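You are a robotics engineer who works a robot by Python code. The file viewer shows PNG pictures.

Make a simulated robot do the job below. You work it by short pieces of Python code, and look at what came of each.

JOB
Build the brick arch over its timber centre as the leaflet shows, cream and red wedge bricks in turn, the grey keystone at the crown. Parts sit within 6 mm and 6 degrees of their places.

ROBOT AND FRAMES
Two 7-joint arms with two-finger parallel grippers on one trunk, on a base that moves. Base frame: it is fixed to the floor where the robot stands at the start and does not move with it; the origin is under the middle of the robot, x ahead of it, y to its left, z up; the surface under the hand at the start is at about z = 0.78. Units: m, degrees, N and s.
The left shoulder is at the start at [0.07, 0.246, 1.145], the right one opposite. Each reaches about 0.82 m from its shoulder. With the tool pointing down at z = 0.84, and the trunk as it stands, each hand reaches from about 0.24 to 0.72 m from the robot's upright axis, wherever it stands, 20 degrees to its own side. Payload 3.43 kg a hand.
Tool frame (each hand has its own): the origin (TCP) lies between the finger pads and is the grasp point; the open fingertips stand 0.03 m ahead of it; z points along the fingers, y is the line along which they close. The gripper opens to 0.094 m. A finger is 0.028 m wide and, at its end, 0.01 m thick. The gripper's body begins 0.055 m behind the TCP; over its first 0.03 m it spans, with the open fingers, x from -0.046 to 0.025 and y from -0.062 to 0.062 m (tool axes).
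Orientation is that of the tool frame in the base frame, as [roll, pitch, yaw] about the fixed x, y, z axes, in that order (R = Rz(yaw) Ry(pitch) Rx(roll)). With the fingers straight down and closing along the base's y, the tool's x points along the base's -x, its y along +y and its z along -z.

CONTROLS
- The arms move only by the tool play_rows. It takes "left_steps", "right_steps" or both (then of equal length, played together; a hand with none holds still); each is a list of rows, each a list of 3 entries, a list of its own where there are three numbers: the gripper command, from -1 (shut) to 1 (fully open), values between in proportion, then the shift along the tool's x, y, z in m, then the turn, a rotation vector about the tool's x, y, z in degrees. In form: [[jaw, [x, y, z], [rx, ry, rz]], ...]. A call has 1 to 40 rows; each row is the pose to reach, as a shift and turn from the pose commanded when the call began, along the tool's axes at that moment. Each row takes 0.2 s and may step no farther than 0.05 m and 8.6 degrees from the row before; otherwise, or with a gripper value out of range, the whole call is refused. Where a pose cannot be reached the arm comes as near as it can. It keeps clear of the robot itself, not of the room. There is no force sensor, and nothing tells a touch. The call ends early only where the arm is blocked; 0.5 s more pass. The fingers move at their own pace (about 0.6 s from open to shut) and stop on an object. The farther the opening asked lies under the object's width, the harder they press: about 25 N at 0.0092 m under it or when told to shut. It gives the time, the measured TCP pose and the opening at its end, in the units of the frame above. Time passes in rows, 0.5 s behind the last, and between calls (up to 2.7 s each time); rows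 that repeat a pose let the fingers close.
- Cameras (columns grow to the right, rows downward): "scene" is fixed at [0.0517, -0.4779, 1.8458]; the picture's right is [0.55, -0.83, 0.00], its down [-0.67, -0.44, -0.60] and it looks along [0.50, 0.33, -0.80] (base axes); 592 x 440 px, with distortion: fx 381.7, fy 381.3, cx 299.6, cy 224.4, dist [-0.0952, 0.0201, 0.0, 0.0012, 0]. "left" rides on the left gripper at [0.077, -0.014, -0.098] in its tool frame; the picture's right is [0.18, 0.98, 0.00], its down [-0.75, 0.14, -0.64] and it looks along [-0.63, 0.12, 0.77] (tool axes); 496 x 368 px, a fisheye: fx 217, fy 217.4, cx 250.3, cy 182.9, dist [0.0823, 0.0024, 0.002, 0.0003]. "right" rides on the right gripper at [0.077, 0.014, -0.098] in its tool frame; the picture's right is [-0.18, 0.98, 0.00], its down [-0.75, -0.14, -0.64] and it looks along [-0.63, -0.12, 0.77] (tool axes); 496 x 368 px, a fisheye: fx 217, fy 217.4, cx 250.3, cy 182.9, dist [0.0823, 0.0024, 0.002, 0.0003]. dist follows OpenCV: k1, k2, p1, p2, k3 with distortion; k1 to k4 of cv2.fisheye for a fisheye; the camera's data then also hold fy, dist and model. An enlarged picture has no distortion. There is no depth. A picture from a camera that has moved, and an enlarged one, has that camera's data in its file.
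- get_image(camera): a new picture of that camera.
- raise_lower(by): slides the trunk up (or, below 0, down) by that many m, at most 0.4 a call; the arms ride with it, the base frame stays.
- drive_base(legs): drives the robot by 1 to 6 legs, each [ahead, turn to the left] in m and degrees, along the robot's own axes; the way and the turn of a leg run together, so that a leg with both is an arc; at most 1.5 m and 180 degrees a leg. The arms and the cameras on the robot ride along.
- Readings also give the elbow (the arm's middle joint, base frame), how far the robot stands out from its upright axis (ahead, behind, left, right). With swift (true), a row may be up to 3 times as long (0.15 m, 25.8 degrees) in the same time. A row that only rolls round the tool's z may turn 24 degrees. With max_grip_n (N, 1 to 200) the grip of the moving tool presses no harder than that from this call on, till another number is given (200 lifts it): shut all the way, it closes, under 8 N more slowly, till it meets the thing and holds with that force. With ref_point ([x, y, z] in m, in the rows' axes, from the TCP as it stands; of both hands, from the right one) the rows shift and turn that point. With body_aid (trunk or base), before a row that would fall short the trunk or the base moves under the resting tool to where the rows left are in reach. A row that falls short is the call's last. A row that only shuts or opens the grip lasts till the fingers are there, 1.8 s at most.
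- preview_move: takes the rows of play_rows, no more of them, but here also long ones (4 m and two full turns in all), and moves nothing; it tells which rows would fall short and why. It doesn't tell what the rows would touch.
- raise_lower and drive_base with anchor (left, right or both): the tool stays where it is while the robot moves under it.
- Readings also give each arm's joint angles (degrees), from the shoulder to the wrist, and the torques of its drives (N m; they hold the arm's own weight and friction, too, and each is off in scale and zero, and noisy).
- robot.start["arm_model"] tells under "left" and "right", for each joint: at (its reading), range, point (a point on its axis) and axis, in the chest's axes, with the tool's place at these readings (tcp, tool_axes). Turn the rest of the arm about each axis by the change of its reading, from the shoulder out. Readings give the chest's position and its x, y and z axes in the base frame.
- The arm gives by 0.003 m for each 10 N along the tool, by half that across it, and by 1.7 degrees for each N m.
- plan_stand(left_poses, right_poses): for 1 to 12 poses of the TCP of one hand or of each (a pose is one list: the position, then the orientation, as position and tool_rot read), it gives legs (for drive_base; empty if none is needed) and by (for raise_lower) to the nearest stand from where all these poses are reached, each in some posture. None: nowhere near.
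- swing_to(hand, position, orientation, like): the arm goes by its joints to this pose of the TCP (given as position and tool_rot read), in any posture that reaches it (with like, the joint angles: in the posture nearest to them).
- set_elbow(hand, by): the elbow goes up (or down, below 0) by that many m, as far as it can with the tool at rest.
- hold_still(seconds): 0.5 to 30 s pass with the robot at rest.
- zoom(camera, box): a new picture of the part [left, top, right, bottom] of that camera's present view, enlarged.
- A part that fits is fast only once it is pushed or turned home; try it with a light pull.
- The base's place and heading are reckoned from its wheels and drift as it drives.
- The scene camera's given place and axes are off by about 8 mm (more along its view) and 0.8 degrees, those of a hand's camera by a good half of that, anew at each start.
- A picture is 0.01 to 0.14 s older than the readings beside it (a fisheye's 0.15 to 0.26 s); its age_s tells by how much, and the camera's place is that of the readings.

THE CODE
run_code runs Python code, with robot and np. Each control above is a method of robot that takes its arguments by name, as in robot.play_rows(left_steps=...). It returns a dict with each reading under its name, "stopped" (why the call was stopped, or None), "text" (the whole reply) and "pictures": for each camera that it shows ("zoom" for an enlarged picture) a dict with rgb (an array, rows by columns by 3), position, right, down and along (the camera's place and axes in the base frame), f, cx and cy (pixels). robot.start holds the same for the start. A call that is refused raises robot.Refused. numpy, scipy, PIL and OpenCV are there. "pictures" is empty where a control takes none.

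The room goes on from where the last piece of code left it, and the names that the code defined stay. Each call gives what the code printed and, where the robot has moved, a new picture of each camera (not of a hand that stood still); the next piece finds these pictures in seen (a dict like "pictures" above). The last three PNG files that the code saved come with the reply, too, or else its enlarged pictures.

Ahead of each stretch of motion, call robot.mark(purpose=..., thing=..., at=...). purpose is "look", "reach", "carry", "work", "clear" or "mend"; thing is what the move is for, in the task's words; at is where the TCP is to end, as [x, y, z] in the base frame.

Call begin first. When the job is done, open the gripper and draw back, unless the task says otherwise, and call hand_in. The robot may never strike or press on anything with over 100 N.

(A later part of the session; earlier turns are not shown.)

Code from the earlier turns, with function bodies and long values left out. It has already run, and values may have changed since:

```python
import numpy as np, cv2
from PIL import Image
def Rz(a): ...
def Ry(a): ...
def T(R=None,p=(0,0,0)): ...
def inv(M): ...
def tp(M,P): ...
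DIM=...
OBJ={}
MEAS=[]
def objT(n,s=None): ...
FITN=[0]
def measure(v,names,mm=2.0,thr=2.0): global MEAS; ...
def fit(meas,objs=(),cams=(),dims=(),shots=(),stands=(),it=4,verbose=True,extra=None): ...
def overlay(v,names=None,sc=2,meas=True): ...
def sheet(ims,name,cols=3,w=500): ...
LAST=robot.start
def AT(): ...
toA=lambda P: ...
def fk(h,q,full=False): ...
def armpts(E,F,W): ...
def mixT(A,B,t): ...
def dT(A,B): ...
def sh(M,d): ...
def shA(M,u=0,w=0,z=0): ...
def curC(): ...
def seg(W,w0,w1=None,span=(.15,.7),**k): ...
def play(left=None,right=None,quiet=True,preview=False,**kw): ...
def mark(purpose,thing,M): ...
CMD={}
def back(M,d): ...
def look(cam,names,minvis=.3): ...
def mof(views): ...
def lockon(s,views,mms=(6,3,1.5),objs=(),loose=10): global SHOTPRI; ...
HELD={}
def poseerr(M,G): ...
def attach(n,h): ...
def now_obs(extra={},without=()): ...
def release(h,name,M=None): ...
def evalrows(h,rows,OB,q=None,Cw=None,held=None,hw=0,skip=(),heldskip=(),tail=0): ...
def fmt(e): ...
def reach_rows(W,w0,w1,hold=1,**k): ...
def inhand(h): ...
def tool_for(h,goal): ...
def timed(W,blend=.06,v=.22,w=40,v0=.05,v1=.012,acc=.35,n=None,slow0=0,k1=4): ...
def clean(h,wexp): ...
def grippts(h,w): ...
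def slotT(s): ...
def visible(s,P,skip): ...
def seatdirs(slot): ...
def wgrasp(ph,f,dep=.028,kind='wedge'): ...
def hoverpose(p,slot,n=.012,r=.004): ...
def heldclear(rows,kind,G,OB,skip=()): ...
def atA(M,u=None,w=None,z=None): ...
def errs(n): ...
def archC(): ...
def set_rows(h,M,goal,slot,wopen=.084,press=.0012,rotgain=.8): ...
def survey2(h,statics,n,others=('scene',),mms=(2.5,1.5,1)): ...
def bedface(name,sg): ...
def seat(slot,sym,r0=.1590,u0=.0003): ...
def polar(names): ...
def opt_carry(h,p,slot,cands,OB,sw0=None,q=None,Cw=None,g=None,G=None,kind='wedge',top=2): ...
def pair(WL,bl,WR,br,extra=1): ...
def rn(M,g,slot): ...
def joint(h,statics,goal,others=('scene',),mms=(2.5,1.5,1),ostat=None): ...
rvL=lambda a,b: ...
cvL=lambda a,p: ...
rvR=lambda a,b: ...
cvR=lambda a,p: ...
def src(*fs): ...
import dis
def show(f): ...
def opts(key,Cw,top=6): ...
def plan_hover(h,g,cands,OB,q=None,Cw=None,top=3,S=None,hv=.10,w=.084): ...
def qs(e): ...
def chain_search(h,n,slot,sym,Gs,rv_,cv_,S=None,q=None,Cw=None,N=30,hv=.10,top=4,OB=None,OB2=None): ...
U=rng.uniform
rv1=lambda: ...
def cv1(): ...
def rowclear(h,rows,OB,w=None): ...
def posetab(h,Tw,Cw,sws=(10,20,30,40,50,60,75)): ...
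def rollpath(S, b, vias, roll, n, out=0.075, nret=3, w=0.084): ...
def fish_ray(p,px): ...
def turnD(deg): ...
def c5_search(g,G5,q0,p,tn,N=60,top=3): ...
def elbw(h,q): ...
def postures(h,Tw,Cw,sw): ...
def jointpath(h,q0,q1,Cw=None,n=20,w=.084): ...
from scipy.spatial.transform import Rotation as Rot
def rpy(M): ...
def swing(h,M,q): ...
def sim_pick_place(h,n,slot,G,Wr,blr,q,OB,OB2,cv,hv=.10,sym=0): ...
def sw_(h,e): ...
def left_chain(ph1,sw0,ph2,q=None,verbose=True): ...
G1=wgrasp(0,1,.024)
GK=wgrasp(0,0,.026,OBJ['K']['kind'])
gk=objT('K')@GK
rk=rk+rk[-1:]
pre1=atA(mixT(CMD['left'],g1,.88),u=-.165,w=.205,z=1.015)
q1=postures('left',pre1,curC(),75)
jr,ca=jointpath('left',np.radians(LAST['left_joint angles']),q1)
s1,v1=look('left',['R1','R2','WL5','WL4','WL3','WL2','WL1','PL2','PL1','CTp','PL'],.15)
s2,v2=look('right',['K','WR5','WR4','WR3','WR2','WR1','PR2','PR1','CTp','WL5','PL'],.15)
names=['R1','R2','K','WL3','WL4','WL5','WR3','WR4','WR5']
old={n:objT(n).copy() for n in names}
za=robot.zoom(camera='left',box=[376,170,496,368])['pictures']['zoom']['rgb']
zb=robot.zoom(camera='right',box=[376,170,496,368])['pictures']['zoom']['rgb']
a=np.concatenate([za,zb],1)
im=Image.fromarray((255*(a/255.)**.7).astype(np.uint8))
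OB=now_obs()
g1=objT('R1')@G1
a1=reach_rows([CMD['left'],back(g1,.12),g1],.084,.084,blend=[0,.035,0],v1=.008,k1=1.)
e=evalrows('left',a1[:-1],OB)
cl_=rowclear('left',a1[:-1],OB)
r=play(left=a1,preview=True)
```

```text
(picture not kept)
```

```python
a1=reach_rows([CMD['left'],back(g1,.13),g1],.084,.084,blend=[0,.035,0],v1=.008,k1=1.,n=14)
r=play(left=a1)
print(clean('left',.0604))
def arm_spheres(h,q,w=.084,Cw=None):
    Cw=curC() if Cw is None else Cw;M,AX,PT=fk(h,q,True);Pa,ra_=armpts(PT[3][None],PT[4][None],PT[5][None]);P,r_=grippts(h,w)
    up=np.array([PT[1]+(PT[3]-PT[1])*f for f in (.3,.6)])
    return np.r_[tp(Cw,Pa.reshape(-1,3)),tp(Cw@M,P[::6]),tp(Cw@M,P[-6:]),tp(Cw,up)],np.r_[ra_,r_[::6],r_[-6:],.06,.06]
def armarm(qL,qR):
    A_,ra_=arm_spheres('left',qL);B_,rb_=arm_spheres('right',qR);return (np.linalg.norm(A_[:,None]-B_[None],axis=2)-ra_[:,None]-rb_[None]).min()
def carry6(h,slot,p,OB,wv,N=40,q=None,g=None,G=None,top=2):
    g=CMD[h] if g is None else g;G=inv(inhand(h)) if G is None else G;rad,nr=seatdirs(slot);best=[];w0=toA(g[:3,3])[1]
    for it in range(N):
        c=(U(.08,.16),U(.4,.75),U(-.125,-.095),w0+(wv-w0)*U(.2,.9),U(1.18,1.27),U(.85,1),U(-.05,-.02),wv+U(-.015,.015),U(1.29,1.315))
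        W=[g,shA(g,z=c[0]),atA(mixT(g,p,c[1]),u=c[2],w=c[3],z=c[4]),atA(mixT(g,p,c[5]),u=c[6],w=c[7],z=c[8]),sh(p,rad*.065+nr*.018),hoverpose(p,slot,.008,.006)]
        r2=seg(W,0,blend=[0,.04,.07,.05,.03,0],k1=1.5);hc=[x[0] for x in heldclear(r2,'wedge',G,OB)];e2=evalrows(h,r2,OB,q,hw=.06)
        if e2['err']<.001: best.append((e2['trav']+15*e2['dq']+8*e2['n']+20000*max(0,.03-min(hc[2:-7]))+10*max(0,15-e2['mg'])+20000*max(0,.02-e2['cg'][0]),c,r2,e2,hc,W))
    best.sort(key=lambda x:x[0])
    for x in best[:top]: print(np.round(x[1],2),'sw %.0f'%sw_(h,x[3]),fmt(x[3]),[int(1000*c) for c in x[4]])
    return best[0]
if clean('left',.0604):
    attach('R1','left');OB2=now_obs();gL=seat('WL6',0,r0=.1594,u0=.0001);pl=tool_for('left',gL)
    X=carry6('left','WL6',pl,OB2,.04)
    qR=np.radians(LAST['right_joint angles']);print('arm to arm',min(armarm(q,qR) for q in X[3]['Q']))
    r2=X[2]+X[2][-1:];r=play(left=r2,preview=True)
Image.fromarray(np.zeros((8,8,3),np.uint8)).save('z.png')
```

```text
left t 204.1 at [-0.1277  0.1038  0.8549] off mm [ 0.4 -0.5  0.8] deg [ 0.    0.   -0.17] w 0.0602 q [107.  34.  36. 122. -88. -53. -41.] sw 55 chest z 1.2314
True
WL6 seat vs nominal (array([ 0.1 , -0.54,  1.06]), array([-0.62, -0.  , -0.  ]))
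[ 0.09  0.61 -0.11  0.06  1.22  0.9  -0.05  0.04  1.29] sw 50 n18 err0.000 mg13 dq10 tr329 q4 95 arm 0.074 WL4 hand 0.020 WL5 q [138, 27, 53, 99, -12, -82, -40] [16, 42, 66, 62, 55, 52, 49, 47, 43, 39, 43, 43, 30, 21, 16, 12, 10, 8]
[ 0.1   0.49 -0.1   0.05  1.24  1.   -0.03  0.05  1.29] sw 49 n18 err0.000 mg13 dq10 tr331 q4 94 arm 0.074 WL4 hand 0.020 WL5 q [139, 27, 52, 99, -12, -82, -40] [16, 42, 67, 62, 53, 49, 44, 40, 39, 37, 38, 39, 29, 21, 16, 12, 10, 8]
arm to arm 0.16203047203713433
every row is in reach
at 204 s; pictures: scene, left, z.png
```

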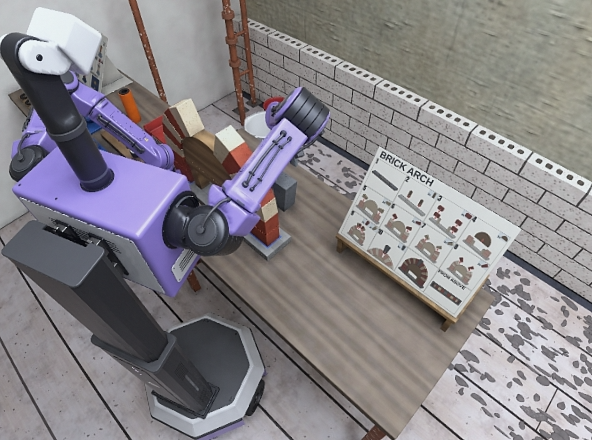

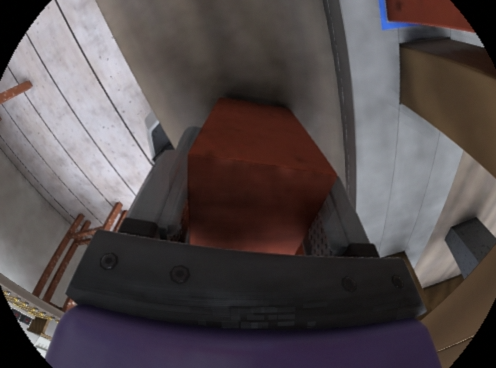

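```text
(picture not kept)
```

```python
mark('carry','red wedge brick',pl)
r2=seg(X[5],0,blend=[0,.04,.07,.05,.03,0],k1=1.5,n=len(X[2])+1);r2=r2+r2[-1:]
r=play(left=r2)
STL=['WL5','WL4','WL3','WR5','CTp','PL','K','R2']
ML,sL=joint('left',STL,gL)
sheet([overlay(v) for v in sL['hv']],'z.png',2,420)
```

```text
left t 208.4 at [0.0006 0.0501 1.1765] off mm [ 0.5 -0.1  0.5] deg [ 0.16  0.1  -0.19] w 0.0602 q [137.  27.  54.  99. -13. -83. -38.] sw 51 chest z 1.2311
n 146 median mm 0.075 inl 1.00
left e [ 0.7051 -0.5155 -1.7697 -0.1429 -0.0777 -0.0266]
n 344 median mm 0.117 inl 0.94
err (array([ 0.72, -5.39, 10.22]), array([-0.04, -0.17, -0.17])) sd [0.27 0.13 0.1  0.1  0.15 0.13] vs inhand (array([ 0.29, -0.16,  0.88]), array([-0.26, -0.2 ,  0.05])) [('l', 44), ('l', 57), ('s', 97)] e [ 0.2 -0.2 -0.7 -0.1 -0.   0. ]
at 208 s; pictures: scene, left, z.png
```

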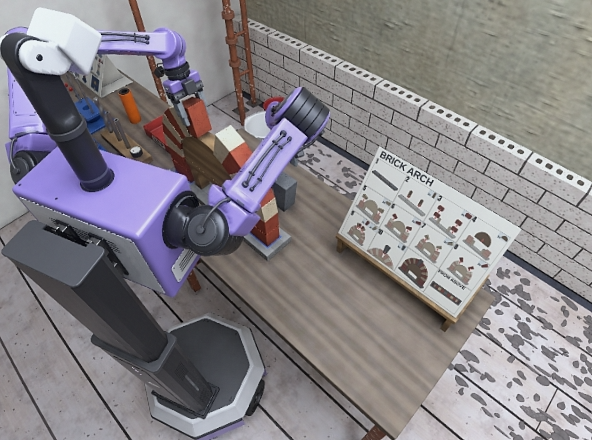

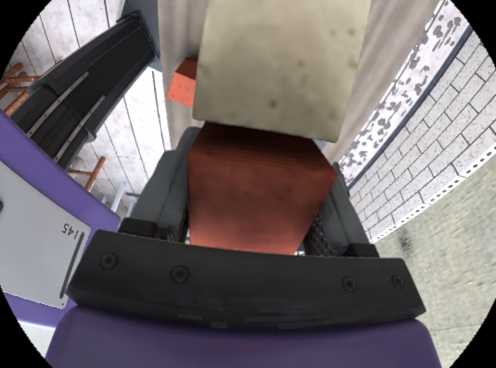

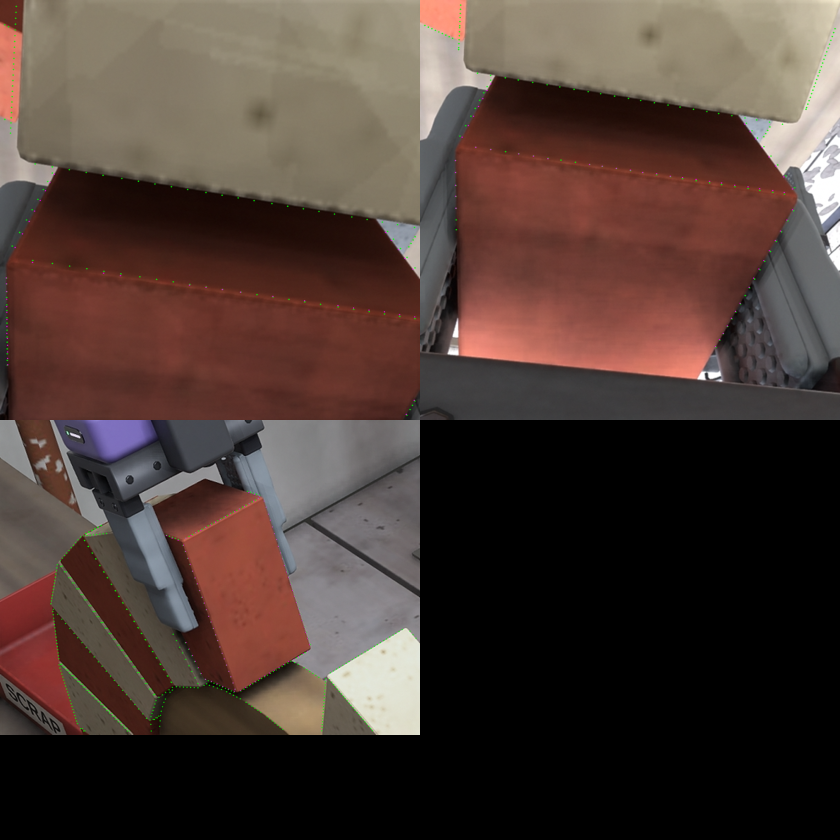

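```python
def lead(G,deg):
    u=AT()[:3,0];H=G.copy();H[:3,:3]=Rot.from_rotvec(np.radians(deg)*u).as_matrix()@G[:3,:3];return H
gL=seat('WL6',0,r0=.1596,u0=.0001);gLb=lead(gL,.45);print(poseerr(gLb,gL))
rb=set_rows('left',ML,gLb,'WL6',press=.0018,rotgain=.8)
r=play(left=rb)
release('left','WL6',gL)
sL=survey2('left',STL,'WL6')
polar(['WL4','WL5','WL6'])
sheet([overlay(v) for v in sL['hv']],'z.png',2,420)
```

```text
WL6 seat vs nominal (array([ 0.1 , -0.46,  1.25]), array([-0.62, -0.  , -0.  ]))
(array([0., 0., 0.]), array([0.45, 0.  , 0.  ]))
left t 209.8 at [-0.0002  0.0572  1.1643] off mm [ 0.3  0.3 -1.2] deg [-0.13  0.26  0.1 ] w 0.0845 q [137.  28.  53. 100. -14. -82. -39.] sw 51 chest z 1.2311
n 170 median mm 0.079 inl 1.00
left e [ 0.0116 -0.4211 -0.8388 -0.4112 -0.2512  0.4423]
n 325 median mm 0.097 inl 0.93
WL6 err (array([ 0.36, -0.52,  0.7 ]), array([-0.72, -0.39,  0.61])) vs aim [ 0.08 -0.26 -0.54 -0.53  0.1   0.49] [('left', 53), ('scene', 102)]
WL4: radial +0.19 toward-crown +0.04 u +0.11 mm | angle [-0.68 -0.37 -0.21] | gap to centre 0.70
WL5: radial +0.69 toward-crown +0.48 u -0.34 mm | angle [-0.62 -0.38  0.17] | gap to centre 1.08
WL6: radial +0.55 toward-crown +0.05 u -0.10 mm | angle [-0.72 -0.39  0.61] | gap to centre 0.82
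at 210 s; pictures: scene, left, z.png
```

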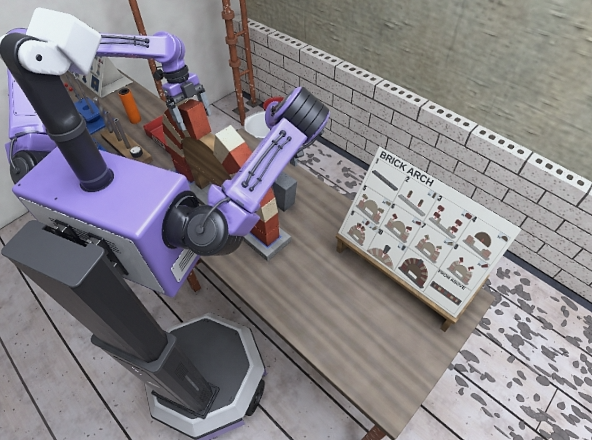

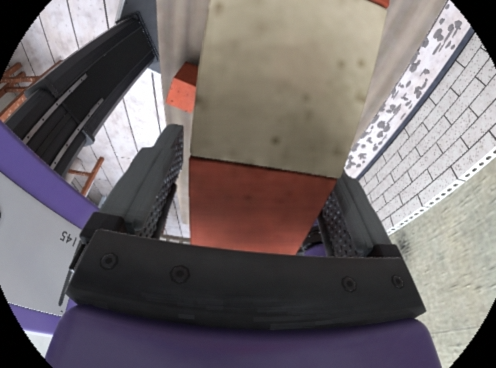

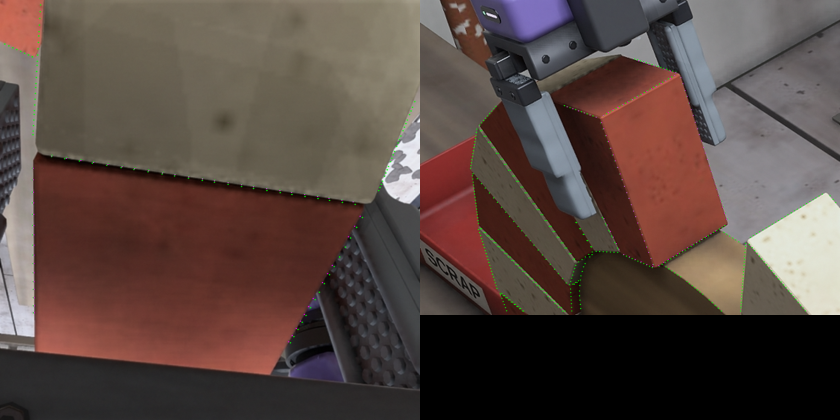

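```python
OB=now_obs();OBc=now_obs(without=('R2',));S=CMD['left'];res=[]
for it in range(60):
    ph=(8,12,16)[it%3];G2=wgrasp(ph,1,.024);g2=objT('R2')@G2;b2=back(g2,.125);a=sh(back(S,.072),[0,0,.01])
    c=(U(.25,.6),U(-.16,-.12),U(-.04,.05),U(1.2,1.26),U(.8,1),U(-.15,-.125),U(-.08,-.04),U(1.04,1.09))
    W=[S,a,atA(mixT(a,b2,c[0]),u=c[1],w=c[2],z=c[3]),atA(mixT(a,b2,c[4]),u=c[5],w=c[6],z=c[7]),b2,g2];bl=[0,.02,.06,.04,.02,0]
    rows=seg(W,.084,blend=bl,v1=.008,k1=1.);e=evalrows('left',rows,OB)
    if e['err']>.001: continue
    cl_=rowclear('left',rows,OB);mid=min(cl_[4:-9])
    res.append((e['trav']+15*e['dq']+8*e['n']+20*max(0,32-mid)+10*max(0,15-e['mg'])+10000*max(0,.04-e['ca'][0]),ph,c,W,bl,e,cl_,G2,g2))
res.sort(key=lambda x:x[0])
for x in res[:3]: print(x[1],np.round(x[2],2),'sw %.0f'%sw_('left',x[5]),fmt(x[5]),x[6])
X=res[0];G2,g2=X[7],X[8]
Y=carry6('left','WR6',slotT('WR6')@G2,OBc,-.04,N=20,q=X[5]['Q'][-1],g=g2,G=G2,top=1)
Image.fromarray(np.zeros((8,8,3),np.uint8)).save('z.png')
```

```text
8 [ 0.37 -0.13  0.05  1.25  0.98 -0.15 -0.06  1.05] sw 37 n21 err0.000 mg12 dq9 tr366 q4 95 arm 0.045 WR5 hand 0.012 WL6 q [114, -9, 39, 112, -66, -29, -26] [11, 13, 25, 26, 29, 44, 49, 54, 57, 57, 45, 30, 26, 27, 15, 13, 11, 11, 11, 11, 11]
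8 [ 0.41 -0.13 -0.03  1.25  0.94 -0.13 -0.05  1.05] sw 34 n21 err0.000 mg12 dq8 tr354 q4 95 arm 0.045 WR5 hand 0.012 WL6 q [115, -11, 38, 112, -63, -27, -28] [11, 13, 24, 19, 27, 58, 57, 49, 44, 42, 34, 28, 26, 27, 15, 13, 11, 11, 11, 11, 11]
12 [ 0.41 -0.13  0.01  1.26  0.92 -0.13 -0.07  1.07] sw 37 n21 err0.000 mg16 dq9 tr357 q4 95 arm 0.043 WL6 hand 0.012 WL6 q [113, -7, 38, 112, -61, -26, -34] [11, 14, 25, 25, 26, 50, 61, 53, 44, 38, 29, 25, 21, 23, 15, 13, 11, 11, 11, 11, 11]
[ 0.13  0.57 -0.1  -0.06  1.21  0.91 -0.04 -0.03  1.31] sw 33 n18 err0.000 mg16 dq9 tr349 q4 88 arm 0.046 WR5 hand 0.017 WR5 q [143, 2, 57, 93, -12, -88, -21] [16, 35, 60, 59, 57, 49, 47, 46, 41, 36, 39, 38, 32, 22, 16, 12, 10, 7]
at 210 s; pictures: z.png
```

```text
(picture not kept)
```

```python
G2=wgrasp(8,1,.024);g2=objT('R2')@G2;b2=back(g2,.125);a=sh(back(S,.085),[0,0,.01])
W=[S,a,atA(mixT(a,b2,.37),u=-.135,w=.04,z=1.26),atA(mixT(a,b2,.95),u=-.145,w=-.055,z=1.055),b2,g2];bl=[0,.02,.06,.04,.02,0]
n_=len(timed(W,blend=bl,v1=.008,k1=1.)[0])+1
ra=reach_rows(W,.084,.084,blend=bl,v1=.008,k1=1.,n=n_);e=evalrows('left',ra[:-1],OB);print('sw %.0f'%sw_('left',e),fmt(e),rowclear('left',ra[:-1],OB))
print([(tp(inv(g2),m[:3,3])*1000).round().tolist() for m,w in ra[-13:]])
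gk=objT('K')@GK;rk=reach_rows([CMD['right'],gk],.084,.084,v1=.008,k1=1.);rk=[(CMD['right'],.084)]*(len(ra)-len(rk))+rk
ek=evalrows('right',rk[:-1],OB);print(fmt(ek));print('arm-arm',min(armarm(x,y) for x,y in zip(e['Q'],ek['Q'])))
r=play(left=ra,right=rk,preview=True)
Image.fromarray(np.zeros((8,8,3),np.uint8)).save('z.png')
```

```text
sw 36 n24 err0.000 mg13 dq9 tr381 q4 92 arm 0.045 WR5 hand 0.012 WL6 q [114, -9, 39, 112, -65, -29, -26] [11, 12, 28, 37, 35, 39, 49, 54, 58, 59, 58, 48, 33, 24, 27, 22, 14, 11, 11, 11, 11, 11, 11, 11]
[[-3.0, -14.0, -154.0], [-0.0, -2.0, -124.0], [0.0, 0.0, -97.0], [0.0, -0.0, -74.0], [0.0, 0.0, -55.0], [0.0, 0.0, -39.0], [0.0, 0.0, -26.0], [0.0, 0.0, -16.0], [0.0, -0.0, -7.0], [0.0, -0.0, -2.0], [0.0, 0.0, 0.0], [0.0, 0.0, 0.0], [0.0, 0.0, 0.0]]
n24 err0.000 mg41 dq3 tr46 q4 88 arm 0.067 WR4 hand 0.012 K q [112, 18, 28, 88, -42, -48, -15]
arm-arm 0.16253291265489295
every row is in reach
at 210 s; pictures: scene, z.png
```

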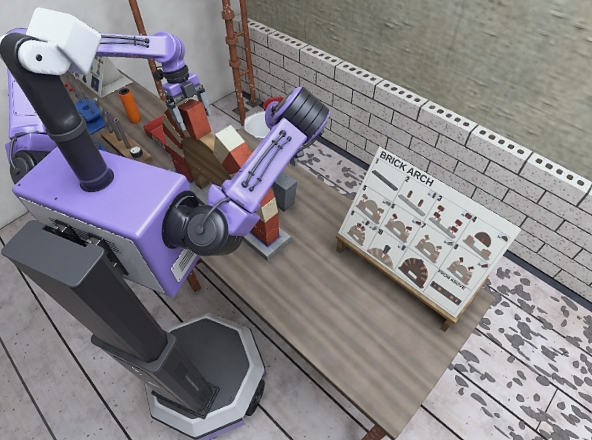

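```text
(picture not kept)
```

```python
mark('reach','red wedge brick and grey keystone',g2)
r=play(left=ra,right=rk)
print(clean('left',.0604),clean('right',.0604))
if clean('left',.0604): attach('R2','left')
if clean('right',.0604): attach('K','right')
ss,vs=look('scene',['WL6','WL5','WR5'],.12);names=['WL6']
for mm in (1.5,1.0):
    for v in vs: measure(v,[v['for']],mm)
    fit([m for m in MEAS if m['o'] in names],objs=names,verbose=True)
polar(['WL5','WL6','WR5'])
sheet([overlay(v) for v in vs],'z.png',3,400)
```

```text
left t 215.8 at [-0.1171 -0.086   0.8551] off mm [0.7 0.2 1. ] deg [ 0.38 -0.13  0.05] w 0.0601 q [114.  -9.  39. 113. -66. -29. -26.] sw 36 chest z 1.2308
right t 215.8 at [ 0.1566 -0.1571  0.8812] off mm [-0.1  0.3 -0.8] deg [-0.    0.2   0.12] w 0.0606 q [112.  18.  27.  88. -41. -48. -16.] sw 34 chest z 1.2308
True True
n 298 median mm 0.136 inl 0.91
n 298 median mm 0.135 inl 0.91
WL5: radial +0.69 toward-crown +0.48 u -0.34 mm | angle [-0.62 -0.38  0.17] | gap to centre 1.08
WL6: radial +0.46 toward-crown +0.04 u -0.04 mm | angle [-0.63 -0.38  0.57] | gap to centre 0.74
WR5: radial +0.42 toward-crown -0.27 u -0.04 mm | angle [-0.23 -0.06 -0.25] | gap to centre 0.49
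at 216 s; pictures: scene, right, left, z.png
```

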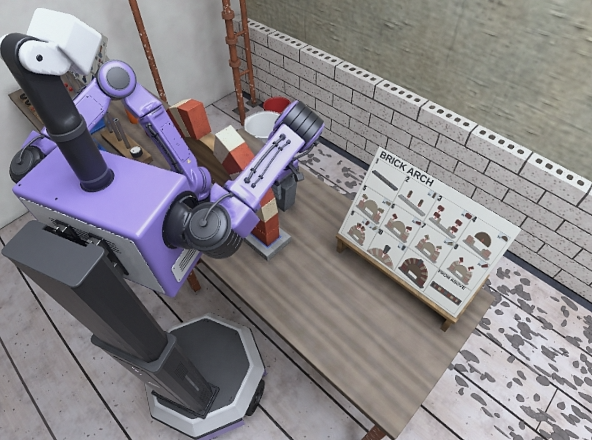

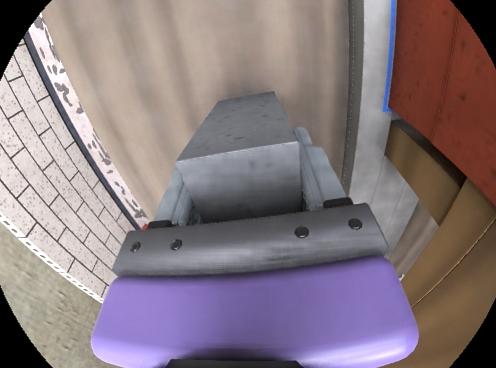

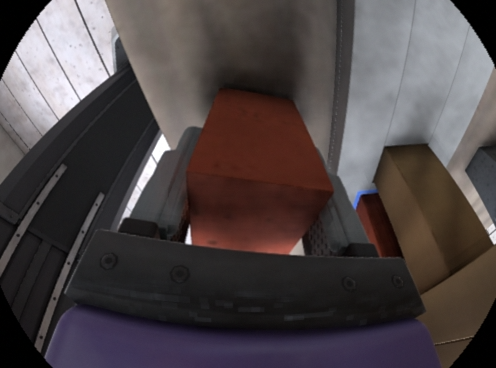

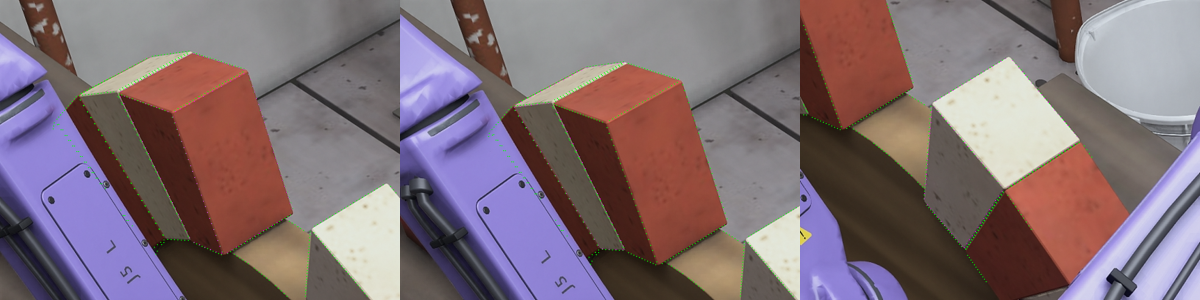

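```python
OB2=now_obs();gR6=seat('WR6',0,r0=.1596,u0=.0001);pl=tool_for('left',gR6)
Y=carry6('left','WR6',pl,OB2,-.04,N=30,top=1)
ra=seg(Y[5],0,blend=[0,.04,.07,.05,.03,0],k1=1.5,n=len(Y[2])+1);ra=ra+ra[-1:];eL=evalrows('left',ra,OB2,hw=.06)
sc=np.array([0.0517,-0.4779,1.8458])
def occl(h,q,pt):
    P,r_=arm_spheres(h,q,.06);d=pt-sc;L=np.linalg.norm(d);d/=L;t=np.clip((P-sc)@d,0,L);return (np.linalg.norm(P-sc-t[:,None]*d,axis=1)-r_).min()
kind_k=OBJ['K']['kind'];GKh=inv(inhand('right'))
for wp in ((.18,-.19,1.2),(.19,-.17,1.22),(.19,-.21,1.24),(.18,-.17,1.12)):
    m=atA(CMD['right'],u=wp[0],w=wp[1],z=wp[2]);rk=seg([CMD['right'],shA(CMD['right'],z=.05),m],0,blend=.04,v1=.03,v=.15);rk=rk+[rk[-1]]*(len(ra)-len(rk));eR=evalrows('right',rk,OB2,hw=.06)
    print(wp,fmt(eR),'arm-arm %.3f'%min(armarm(x,y) for x,y in zip(eL['Q'],eR['Q'])),'view %.3f'%occl('right',eR['Q'][-1],tp(AT(),[-.028,-.07,1.13])))
Image.fromarray(np.zeros((8,8,3),np.uint8)).save('z.png')
```

```text
WR6 seat vs nominal (array([ 0.1 , -1.  ,  1.04]), array([-0.23, -0.  , -0.  ]))
[ 0.13  0.41 -0.1  -0.06  1.25  0.87 -0.04 -0.03  1.3 ] sw 33 n18 err0.000 mg16 dq9 tr352 q4 88 arm 0.046 WR5 hand 0.017 WR5 q [143, 2, 57, 93, -12, -89, -21] [16, 35, 60, 59, 57, 47, 45, 43, 43, 37, 44, 37, 32, 21, 16, 12, 9, 8]
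(0.18, -0.19, 1.2) n20 err0.000 mg23 dq5 tr135 q4 86 arm 0.070 WR4 hand 0.074 WR1 q [147, 27, 32, 86, -11, -93, -14] arm-arm 0.080 view 0.033
(0.19, -0.17, 1.22) n20 err0.000 mg26 dq5 tr147 q4 79 arm 0.070 WR4 hand 0.074 WR1 q [144, 23, 35, 79, -7, -97, -13] arm-arm 0.084 view 0.026
(0.19, -0.21, 1.24) n20 err0.000 mg21 dq5 tr156 q4 82 arm 0.070 WR4 hand 0.074 WR1 q [149, 27, 32, 82, -7, -100, -14] arm-arm 0.102 view 0.031
(0.18, -0.17, 1.12) n20 err0.000 mg31 dq4 tr97 q4 90 arm 0.070 WR4 hand 0.074 WR1 q [139, 25, 32, 90, -20, -80, -15] arm-arm 0.079 view 0.039
at 216 s; pictures: z.png
```

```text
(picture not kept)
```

```python
m=atA(CMD['right'],u=.19,w=-.20,z=1.24);rk=seg([CMD['right'],shA(CMD['right'],z=.05),m],0,blend=.04,v1=.03,n=len(ra)-2);rk=rk+[rk[-1]]*(len(ra)-len(rk))
print(len(ra),len(rk));r=play(left=ra,right=rk,preview=True)
if 'every row is in reach' in r['text']:
    mark('carry','red wedge brick',pl)
    r=play(left=ra,right=rk)
    STL=['WL6','WL5','WR5','WR4','WR3','CTp','PL'];STR=['WR5','WR4','WR3','WR2','WL6','WL5','WL4','CTp','PL']
    ML,sL=joint('left',STL,gR6,others=('scene','right'),ostat=STR)
    sheet([overlay(v) for v in sL['hv']],'z.png',2,420)
```

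```text
20 20
every row is in reach
Traceback (most recent call last):
  File "code158", line 3, in <module>
    if 'every row is in reach' in r['text']:
                                  ~^^^^^^^^
TypeError: 'NoneType' object is not subscriptable
at 216 s; pictures: scene
```

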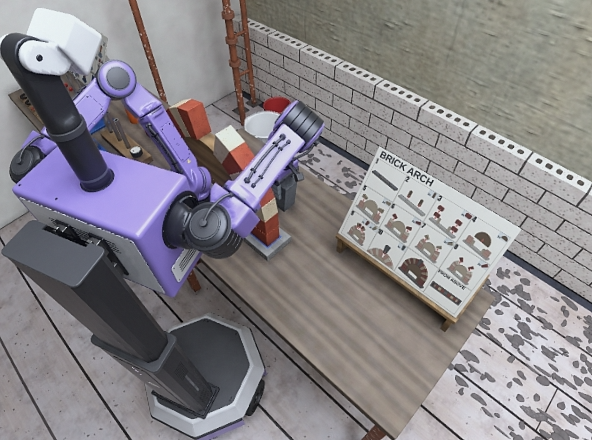

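```python
mark('carry','red wedge brick',pl)
r=play(left=ra,right=rk)
STL=['WL6','WL5','WR5','WR4','WR3','CTp','PL'];STR=['WR5','WR4','WR3','WR2','WL6','WL5','WL4','CTp','PL']
ML,sL=joint('left',STL,gR6,others=('scene','right'),ostat=STR)
sheet([overlay(v) for v in sL['hv']],'z.png',2,420)
```

```text
left t 221.0 at [-0.001  -0.0501  1.1771] off mm [-1.1 -0.5  0.4] deg [-0.05 -0.1   0.03] w 0.0601 q [144.   3.  57.  94. -12. -88. -22.] sw 32 chest z 1.2298
right t 221.0 at [ 0.1916 -0.2005  1.2394] off mm [ 1.6 -0.5 -0.6] deg [-0.    0.4   0.12] w 0.0605 q [ 149.   26.   32.   81.   -6. -100.  -14.] sw 40 chest z 1.2298
Traceback (most recent call last):
  File "code159", line 4, in <module>
    ML,sL=joint('left',STL,gR6,others=('scene','right'),ostat=STR)
          ~~~~~^^^^^^^^^^^^^^^^^^^^^^^^^^^^^^^^^^^^^^^^^^^^^^^^^^^
  File "code97", line 5, in joint
    vs=parts_views(s,statics,.2);lockon(s,vs,mms=(4,2,1.5),loose=2);OBJ[n]['T0']=objT(k,s);FITN[0]+=1;ids=[s['id']];hv=heldviews(s,n)
  File "code11", line 12, in parts_views
    ok=(z>.3)&(uv[:,0]>0)&(uv[:,0]<W)&(uv[:,1]>0)&(uv[:,1]<H)&visible(s,G,n)
                                                              ~~~~~~~^^^^^^^
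  File "code77", line 5, in visible
    if n!=skip: ok&=~occl(o,P,pl,min(g,.002))
                     ~~~~^^^^^^^^^^^^^^^^^^^^
TypeError: occl() takes 3 positional arguments but 4 were given
at 221 s; pictures: scene, right, left
```

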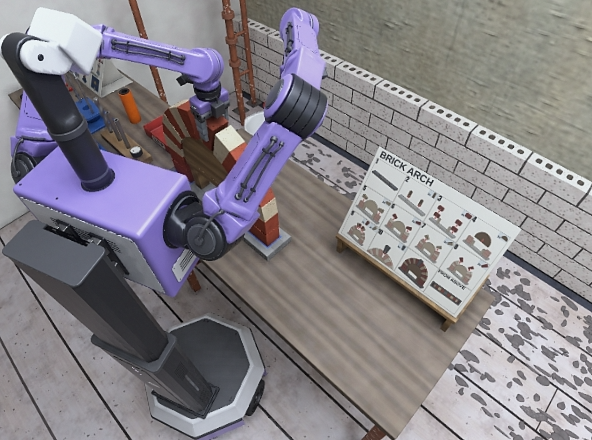

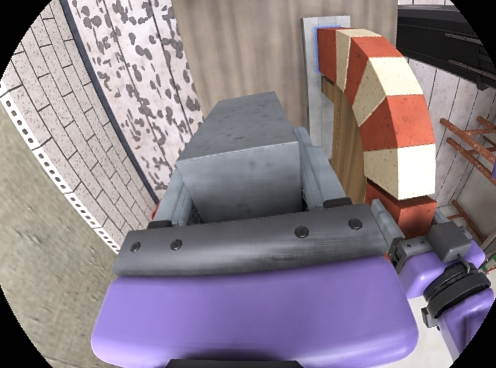

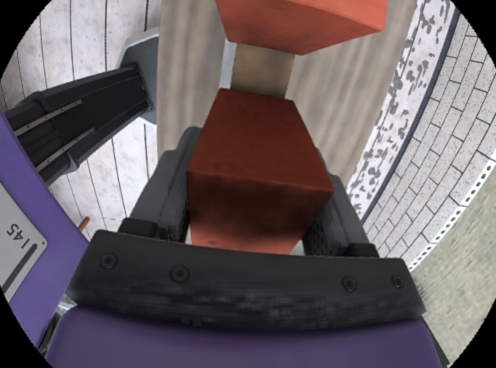

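```python
import linecache,types
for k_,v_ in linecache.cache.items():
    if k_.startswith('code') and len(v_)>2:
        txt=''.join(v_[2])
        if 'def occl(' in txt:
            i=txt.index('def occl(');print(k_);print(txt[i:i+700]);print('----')
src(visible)
mine={'U','D','S','W','sc','rpy','swing','lead','show','opts','base','X','Y','R5','R6','G','a','b','g','m','e','k','h','p','c','names','old','res','best','rad','nr','rng','qs','src','cl','cr','Gs','occl','ARCH','s','r','vs','ss','s1','s2','v1','v2','sw','hc','n_'}
def allnames(c):
    out=set(i.argval for i in dis.get_instructions(c) if i.opname=='LOAD_GLOBAL')
    for x in c.co_consts:
        if isinstance(x,types.CodeType): out|=allnames(x)
    return out
for n,f in list(globals().items()):
    if isinstance(f,types.FunctionType) and f.__globals__ is globals():
        u=allnames(f.__code__)&mine
        if u: print(n,f.__code__.co_filename,u)
Image.fromarray(np.zeros((8,8,3),np.uint8)).save('z.png')
```

```text
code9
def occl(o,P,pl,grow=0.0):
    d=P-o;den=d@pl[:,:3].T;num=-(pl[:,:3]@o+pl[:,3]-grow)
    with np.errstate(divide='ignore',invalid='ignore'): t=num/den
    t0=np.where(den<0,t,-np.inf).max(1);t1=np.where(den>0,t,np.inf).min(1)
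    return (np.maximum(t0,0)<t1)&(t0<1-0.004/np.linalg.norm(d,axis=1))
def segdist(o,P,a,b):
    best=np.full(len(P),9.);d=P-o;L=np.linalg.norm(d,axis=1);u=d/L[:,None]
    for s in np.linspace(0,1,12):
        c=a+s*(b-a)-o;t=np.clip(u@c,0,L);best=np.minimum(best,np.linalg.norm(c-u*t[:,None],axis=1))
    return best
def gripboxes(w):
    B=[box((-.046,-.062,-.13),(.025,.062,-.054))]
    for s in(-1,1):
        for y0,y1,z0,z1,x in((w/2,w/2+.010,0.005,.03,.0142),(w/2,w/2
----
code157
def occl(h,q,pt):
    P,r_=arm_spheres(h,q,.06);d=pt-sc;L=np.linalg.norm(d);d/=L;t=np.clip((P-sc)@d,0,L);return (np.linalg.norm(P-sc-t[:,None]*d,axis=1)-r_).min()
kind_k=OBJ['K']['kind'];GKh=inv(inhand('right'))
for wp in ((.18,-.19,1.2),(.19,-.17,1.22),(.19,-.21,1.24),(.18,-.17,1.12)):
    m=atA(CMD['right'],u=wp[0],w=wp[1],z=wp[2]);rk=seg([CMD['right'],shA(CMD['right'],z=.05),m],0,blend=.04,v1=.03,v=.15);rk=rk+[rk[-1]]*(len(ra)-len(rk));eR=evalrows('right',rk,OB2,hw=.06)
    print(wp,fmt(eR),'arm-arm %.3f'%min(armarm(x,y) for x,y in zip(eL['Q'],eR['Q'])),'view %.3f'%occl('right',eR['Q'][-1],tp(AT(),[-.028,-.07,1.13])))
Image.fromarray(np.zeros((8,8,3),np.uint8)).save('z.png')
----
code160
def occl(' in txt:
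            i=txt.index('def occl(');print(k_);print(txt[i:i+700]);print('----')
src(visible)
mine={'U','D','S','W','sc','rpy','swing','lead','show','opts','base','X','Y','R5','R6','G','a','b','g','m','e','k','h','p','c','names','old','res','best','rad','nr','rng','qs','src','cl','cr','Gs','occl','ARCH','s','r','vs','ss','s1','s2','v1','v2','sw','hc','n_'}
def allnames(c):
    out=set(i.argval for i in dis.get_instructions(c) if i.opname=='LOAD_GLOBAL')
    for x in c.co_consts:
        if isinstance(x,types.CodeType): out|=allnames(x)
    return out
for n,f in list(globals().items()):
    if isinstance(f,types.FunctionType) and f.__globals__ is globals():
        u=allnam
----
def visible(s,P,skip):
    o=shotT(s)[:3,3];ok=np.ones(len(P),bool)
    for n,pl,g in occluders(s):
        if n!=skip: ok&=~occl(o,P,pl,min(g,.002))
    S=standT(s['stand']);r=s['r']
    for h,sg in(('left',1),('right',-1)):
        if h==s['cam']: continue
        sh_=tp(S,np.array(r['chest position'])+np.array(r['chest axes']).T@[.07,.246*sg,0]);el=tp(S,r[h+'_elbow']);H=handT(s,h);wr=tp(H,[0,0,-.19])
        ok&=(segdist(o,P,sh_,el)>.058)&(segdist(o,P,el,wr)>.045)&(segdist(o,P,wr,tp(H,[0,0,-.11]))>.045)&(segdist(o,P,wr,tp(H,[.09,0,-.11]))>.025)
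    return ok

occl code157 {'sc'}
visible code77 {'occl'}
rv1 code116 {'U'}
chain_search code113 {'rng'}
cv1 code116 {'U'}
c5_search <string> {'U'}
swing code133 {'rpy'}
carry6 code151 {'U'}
at 221 s; pictures: z.png
```

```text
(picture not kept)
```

```python
def occl(o,P,pl,grow=0.0):
    d=P-o;den=d@pl[:,:3].T;num=-(pl[:,:3]@o+pl[:,3]-grow)
    with np.errstate(divide='ignore',invalid='ignore'): t=num/den
    t0=np.where(den<0,t,-np.inf).max(1);t1=np.where(den>0,t,np.inf).min(1)
    return (np.maximum(t0,0)<t1)&(t0<1-0.004/np.linalg.norm(d,axis=1))
for n in OBJ:
    if n.startswith('tmp'): OBJ[n]['gone']=True
OBJ[HELD['left']]['gone']=False;FITN[0]+=1
ML,sL=joint('left',STL,gR6,others=('scene','right'),ostat=STR)
sheet([overlay(v) for v in sL['hv']],'z.png',2,420)
```

```text
n 169 median mm 0.141 inl 0.99
left e [ 0.6111  0.6112  1.6152 -0.1078 -0.0777  0.0768]
n 688 median mm 0.221 inl 0.74
right e [ 0.0187  0.218   1.2312 -0.0612 -0.1048  0.0605]
n 1135 median mm 0.173 inl 0.84
err (array([-0.76,  6.69,  7.75]), array([ 0.19, -0.2 , -0.3 ])) sd [0.1  0.09 0.11 0.07 0.07 0.11] vs inhand (array([-0.06, -0.59,  0.19]), array([ 0.12, -0.  , -0.13])) [('l', 91), ('l', 99), ('s', 47), ('r', 41)] e [ 0.4  0.5  1.5 -0.1  0.   0.1]
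at 221 s; pictures: z.png
```

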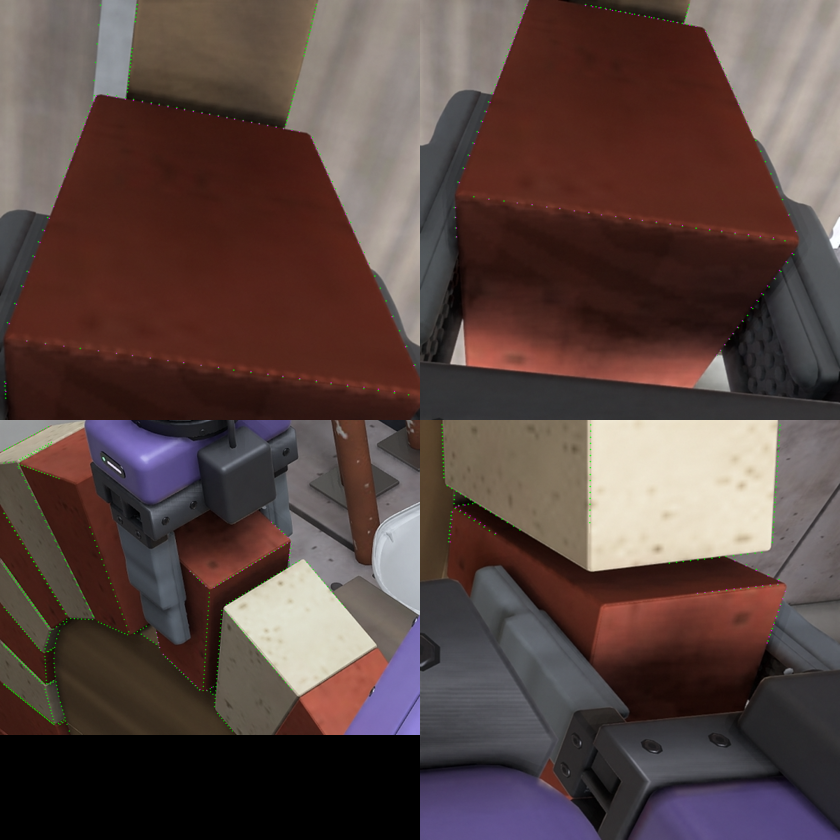

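```python
gb=lead(gR6,-.4)
rb=set_rows('left',ML,gb,'WR6',press=.0018,rotgain=.8)
r=play(left=rb)
release('left','WR6',gR6)
sL=survey2('left',STL,'WR6',others=('scene','right'))
polar(['WL5','WL6','WR5','WR6'])
def keyseat():
    # where the keystone comes to rest between the two measured beds
    pL,nL=bedface('WL6',1);pR,nR=bedface('WR6',-1);out=[]
    for r_ in (.159,.2,.258):
        z=archC()[2]+r_;xl=pL[0]-(z-pL[2])*nL[2]/nL[0];xr=pR[0]-(z-pR[2])*nR[2]/nR[0];wk=DIM['kwi']+(r_-.1585)*(DIM['kwo']-DIM['kwi'])/DIM['kL']
        print('r %.3f gap %.2f key %.2f mid %.2f'%(r_,abs(xl-xr)*1000,wk*1000,(xl+xr)*500))
    print(nL,nR)
keyseat()
sheet([overlay(v) for v in sL['hv']],'z.png',2,420)
```

```text
left t 222.7 at [-0.0006 -0.0569  1.1686] off mm [-1.7  0.5  0.2] deg [ 0.02 -0.06 -0.19] w 0.0844 q [143.   1.  57.  93. -12. -87. -22.] sw 32 chest z 1.2298
n 152 median mm 0.110 inl 0.95
left e [ 0.1105  0.1133  0.8327  0.0889 -0.1961  0.2107]
n 551 median mm 0.174 inl 0.82
right e [ 0.4507  1.1677  0.2269  0.0033 -0.1003  0.0621]
n 911 median mm 0.185 inl 0.86
WR6 err (array([ 0.26, -0.  ,  0.3 ]), array([ 0.48, -0.11,  0.2 ])) vs aim [ 0.8  -0.16 -0.96 -0.06 -0.71  0.23] [('left', 111), ('scene', 54), ('right', 43)]
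WL5: radial +0.69 toward-crown +0.48 u -0.34 mm | angle [-0.62 -0.38  0.17] | gap to centre 1.08
WL6: radial +0.46 toward-crown +0.04 u -0.04 mm | angle [-0.63 -0.38  0.57] | gap to centre 0.74
WR5: radial +0.42 toward-crown -0.27 u -0.04 mm | angle [-0.23 -0.06 -0.25] | gap to centre 0.49
WR6: radial +0.29 toward-crown -0.35 u +0.21 mm | angle [ 0.48 -0.11  0.2 ] | gap to centre 0.40
r 0.159 gap 38.25 key 38.32 mid -0.25
r 0.200 gap 49.01 key 48.27 mid -0.19
r 0.258 gap 64.24 key 62.34 mid -0.12
[-0.9913 -0.      0.1314] [0.9917 0.     0.1289]
at 223 s; pictures: scene, left, z.png
```

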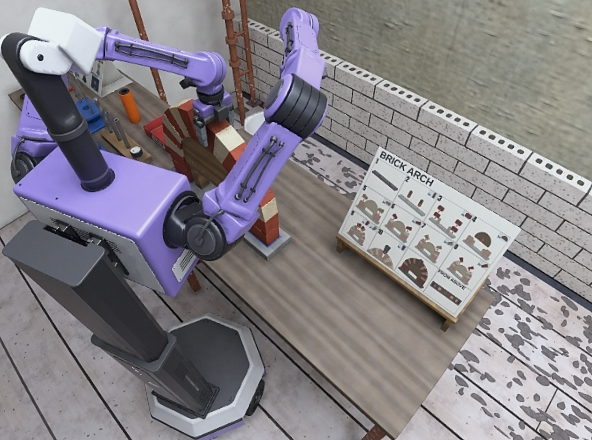

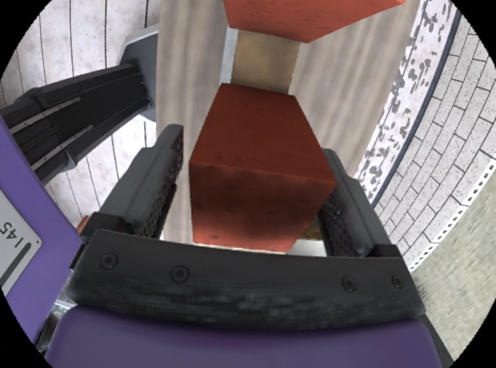

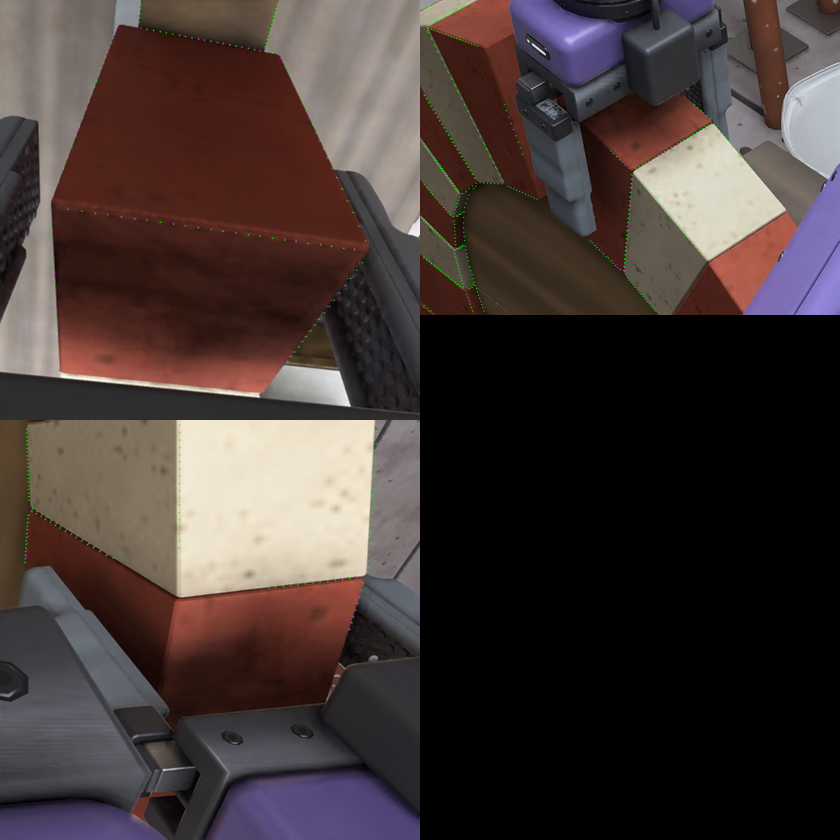

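```python
def leftpix(M,pt):
    c=tp(M,[.077,-.014,-.098]);d=M[:3,:3].T@(pt-c);x,y,z=d@[.18,.98,0],d@[-.75,.14,-.64],d@[-.63,.12,.77];th=np.arctan2(np.hypot(x,y),z);rr=th*(1+.0823*th*th)*217/np.hypot(x,y)
    return int(250+x*rr),int(183+y*rr)
OB=now_obs();S=CMD['left'];Ai=AT()
def toolA(u,w,z,yaw,lean):
    # fingers down, camera side toward 'yaw', wrist leaning 'lean' degrees to the camera side
    R=Rz(yaw)@Ry(lean)@np.diag([1.,-1,-1]);return Ai@T(R,(u,w,z))
print((inv(Ai)@S)[:3].round(2),(inv(Ai)@toolA(0,0,0,90,-6))[:3].round(2),Ai[2,3])
cands={}
for c in ((-.14,.20,1.27,110,10),(-.14,.20,1.25,120,20),(-.13,.18,1.26,100,10),(-.15,.22,1.25,125,25)):
    m=toolA(c[0],c[1],c[2]-Ai[2,3],c[3],c[4]);a=sh(back(S,.085),[0,0,.012]);rows=seg([S,a,atA(mixT(a,m,.4),u=-.09,w=.03,z=1.295),m],.084,blend=[0,.02,.06,0],v1=.03)
    e=evalrows('left',rows,OB);cands[c]=(rows,e);print(c,fmt(e),rowclear('left',rows,OB),[leftpix(m,tp(Ai,[-.028,w_,z_-Ai[2,3]])) for w_,z_ in((0,1.10),(0,1.2),(0,1.26))])
Image.fromarray(np.zeros((8,8,3),np.uint8)).save('z.png')
```

```text
[[-0.    1.   -0.    0.  ]
 [ 1.    0.    0.09 -0.06]
 [ 0.09 -0.   -1.    1.17]] [[ 0.    1.    0.    0.  ]
 [ 0.99 -0.    0.1   0.  ]
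 [ 0.1   0.   -0.99  0.  ]] 0.0
(-0.14, 0.2, 1.27, 110, 10) n12 err0.000 mg4 dq8 tr196 q4 83 arm 0.150 WR6 hand 0.011 WR6 q [166, 60, 43, 114, -7, -115, -11] [10, 13, 34, 46, 57, 62, 68, 78, 91, 105, 114, 118] [(250, 190), (248, 239), (247, 275)]
(-0.14, 0.2, 1.25, 120, 20) n12 err0.000 mg4 dq10 tr222 q4 83 arm 0.150 WR6 hand 0.011 WR6 q [166, 70, 42, 118, -13, -107, -5] [10, 13, 34, 47, 58, 62, 68, 73, 84, 97, 104, 108] [(232, 171), (226, 223), (221, 260)]
(-0.13, 0.18, 1.26, 100, 10) n12 err0.000 mg5 dq8 tr181 q4 84 arm 0.149 WR6 hand 0.011 WR6 q [165, 56, 43, 114, -7, -110, -23] [10, 12, 29, 45, 53, 60, 62, 69, 74, 84, 90, 93] [(271, 187), (273, 238), (274, 277)]
(-0.15, 0.22, 1.25, 125, 25) n13 err0.000 mg4 dq11 tr244 q4 84 arm 0.149 WR6 hand 0.011 WR6 q [166, 80, 44, 119, -15, -110, 0] [10, 12, 30, 45, 56, 61, 67, 75, 84, 100, 113, 122, 127] [(221, 162), (213, 212), (208, 247)]
at 223 s; pictures: z.png
```

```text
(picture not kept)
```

```python
def keygoal(rin=.1587):
    pL,nL=bedface('WL6',1);pR,nR=bedface('WR6',-1);z=archC()[2]+.17;xl=pL[0]-(z-pL[2])*nL[2]/nL[0];xr=pR[0]-(z-pR[2])*nR[2]/nR[0]
    G=objT('PL')@T(np.eye(3),((xl+xr)/2,-.0001,archC()[2]+rin));N=slotT('K')
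    best=min((G@T(Rz(90*s_)) for s_ in (0,2)),key=lambda M:dT(M,CMD['right']@inhand('right'))[1]);print('key goal vs nominal',[poseerr(best,N@T(Rz(90*s_))) for s_ in (0,2)]);return best
gK=keygoal();pk=tool_for('right',gK);print(toA(pk[:3,3]).round(4),dT(pk,CMD['right']))
SR=CMD['right'];Wk=[SR,atA(mixT(SR,pk,.5),u=.14,w=-.13,z=1.335),atA(pk,u=.02,w=-.015,z=1.345),sh(pk,[0,0,.10]),sh(pk,[0,0,.038])]
rk=seg(Wk,0,blend=[0,.05,.04,.025,0],k1=1.2,v=.18);rk=[(SR,0)]*3+rk+rk[-1:]
eR=evalrows('right',rk,OB,hw=.06);print(fmt(eR),[int(1000*x[0]) for x in heldclear(rk,kind_k,GKh,OB)])
for c in ((-.10,.17,1.24,105,8),(-.11,.19,1.22,105,8),(-.12,.22,1.2,110,10),(-.09,.2,1.25,105,12)):
    m=toolA(c[0],c[1],c[2],c[3],c[4]);a=sh(back(S,.085),[0,0,.012]);rows=seg([S,a,atA(mixT(a,m,.4),u=-.06,w=.04,z=1.29),m],.084,blend=[0,.02,.06,0],v1=.03);rows=rows+[rows[-1]]*(len(rk)-len(rows))
    e=evalrows('left',rows,OB);cands[c]=(rows,e);print(c,fmt(e),rowclear('left',rows[:13],OB),[leftpix(m,tp(Ai,[-.028,w_,z_])) for w_,z_ in((0,1.10),(0,1.2),(0,1.26))],'arm-arm %.3f'%min(armarm(x,y) for x,y in zip(e['Q'],eR['Q'])))
Image.fromarray(np.zeros((8,8,3),np.uint8)).save('z.png')
```

```text
key goal vs nominal [(array([ 0.1 , -0.23,  0.28]), array([0., 0., 0.])), (array([ 0.1 , -0.23,  0.28]), array([  0.,   0., 180.]))]
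[ 0.0001 -0.      1.2005] (np.float64(0.2785709085440604), np.float64(0.6192362824717983))
n20 err0.000 mg13 dq5 tr185 q4 71 arm 0.201 WR6 hand 0.021 WL6 q [155, -1, 45, 86, 10, -90, 5] [134, 134, 134, 128, 118, 108, 97, 81, 62, 45, 42, 38, 18, 11, 9, 7, 6, 5, 4, 4]
(-0.1, 0.17, 1.24, 105, 8) n20 err0.000 mg10 dq8 tr166 q4 83 arm 0.149 WR6 hand 0.011 WR6 q [160, 49, 42, 112, -11, -102, -22] [10, 13, 33, 45, 54, 54, 56, 52, 57, 61, 63, 63, 63] [(247, 193), (245, 249), (243, 292)] arm-arm 0.088
(-0.11, 0.19, 1.22, 105, 8) n20 err0.000 mg9 dq8 tr184 q4 84 arm 0.149 WR6 hand 0.011 WR6 q [161, 54, 39, 115, -15, -101, -23] [10, 12, 29, 44, 55, 54, 53, 48, 49, 54, 57, 60, 60] [(247, 210), (245, 268), (243, 311)] arm-arm 0.087
(-0.12, 0.22, 1.2, 110, 10) n20 err0.000 mg7 dq8 tr205 q4 83 arm 0.150 WR6 hand 0.011 WR6 q [163, 61, 34, 116, -19, -101, -22] [10, 13, 37, 46, 54, 53, 51, 46, 51, 61, 69, 72, 72] [(233, 224), (229, 281), (225, 322)] arm-arm 0.090
(-0.09, 0.2, 1.25, 105, 12) n20 err0.000 mg12 dq8 tr164 q4 84 arm 0.149 WR6 hand 0.011 WR6 q [158, 52, 42, 106, -9, -105, -26] [10, 12, 29, 44, 54, 56, 60, 62, 68, 77, 82, 84, 84] [(236, 186), (231, 239), (228, 278)] arm-arm 0.087
at 223 s; pictures: z.png
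```

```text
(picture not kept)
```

```python
Wk=[SR,atA(mixT(SR,pk,.5),u=.135,w=-.13,z=1.335),sh(pk,[0,0,.16]),sh(pk,[0,0,.038])]
rk=seg(Wk,0,blend=[0,.05,.035,0],k1=.9,v=.18);rk=[(SR,0)]*3+rk+rk[-1:]
eR=evalrows('right',rk,OB,hw=.06);print(fmt(eR),[int(1000*x[0]) for x in heldclear(rk,kind_k,GKh,OB)])
print([((toA(m[:3,3])-toA(pk[:3,3]))*1000).round().tolist() for m,w in rk[8:]])
ra=cands[(-.09,.2,1.25,105,12)][0];ra=ra+[ra[-1]]*(len(rk)-len(ra));e=evalrows('left',ra,OB);print('arm-arm %.3f'%min(armarm(x,y) for x,y in zip(e['Q'],eR['Q'])))
r=play(left=ra,right=rk,preview=True)
Image.fromarray(np.zeros((8,8,3),np.uint8)).save('z.png')
```

```text
n21 err0.000 mg12 dq6 tr209 q4 68 arm 0.201 WR6 hand 0.021 WL6 q [156, -2, 44, 86, 10, -90, 5] [134, 134, 134, 127, 115, 104, 91, 76, 60, 49, 53, 55, 37, 17, 11, 9, 7, 6, 5, 4, 4]
[[88.0, -85.0, 143.0], [63.0, -60.0, 148.0], [37.0, -36.0, 153.0], [13.0, -13.0, 155.0], [1.0, -1.0, 135.0], [0.0, 0.0, 111.0], [0.0, 0.0, 91.0], [0.0, 0.0, 75.0], [0.0, 0.0, 61.0], [0.0, 0.0, 50.0], [0.0, 0.0, 42.0], [0.0, 0.0, 38.0], [0.0, 0.0, 38.0]]
arm-arm 0.087
every row is in reach
at 223 s; pictures: scene, z.png
```

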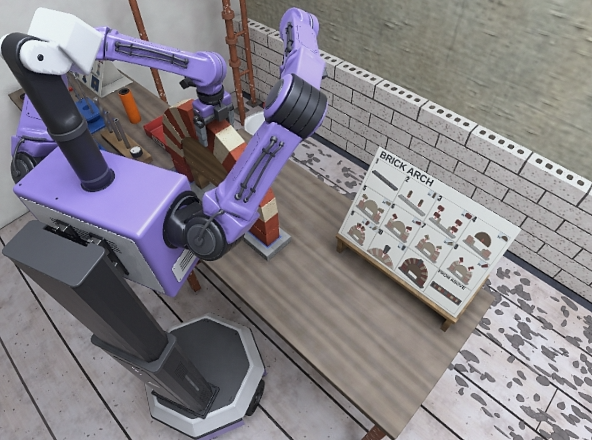

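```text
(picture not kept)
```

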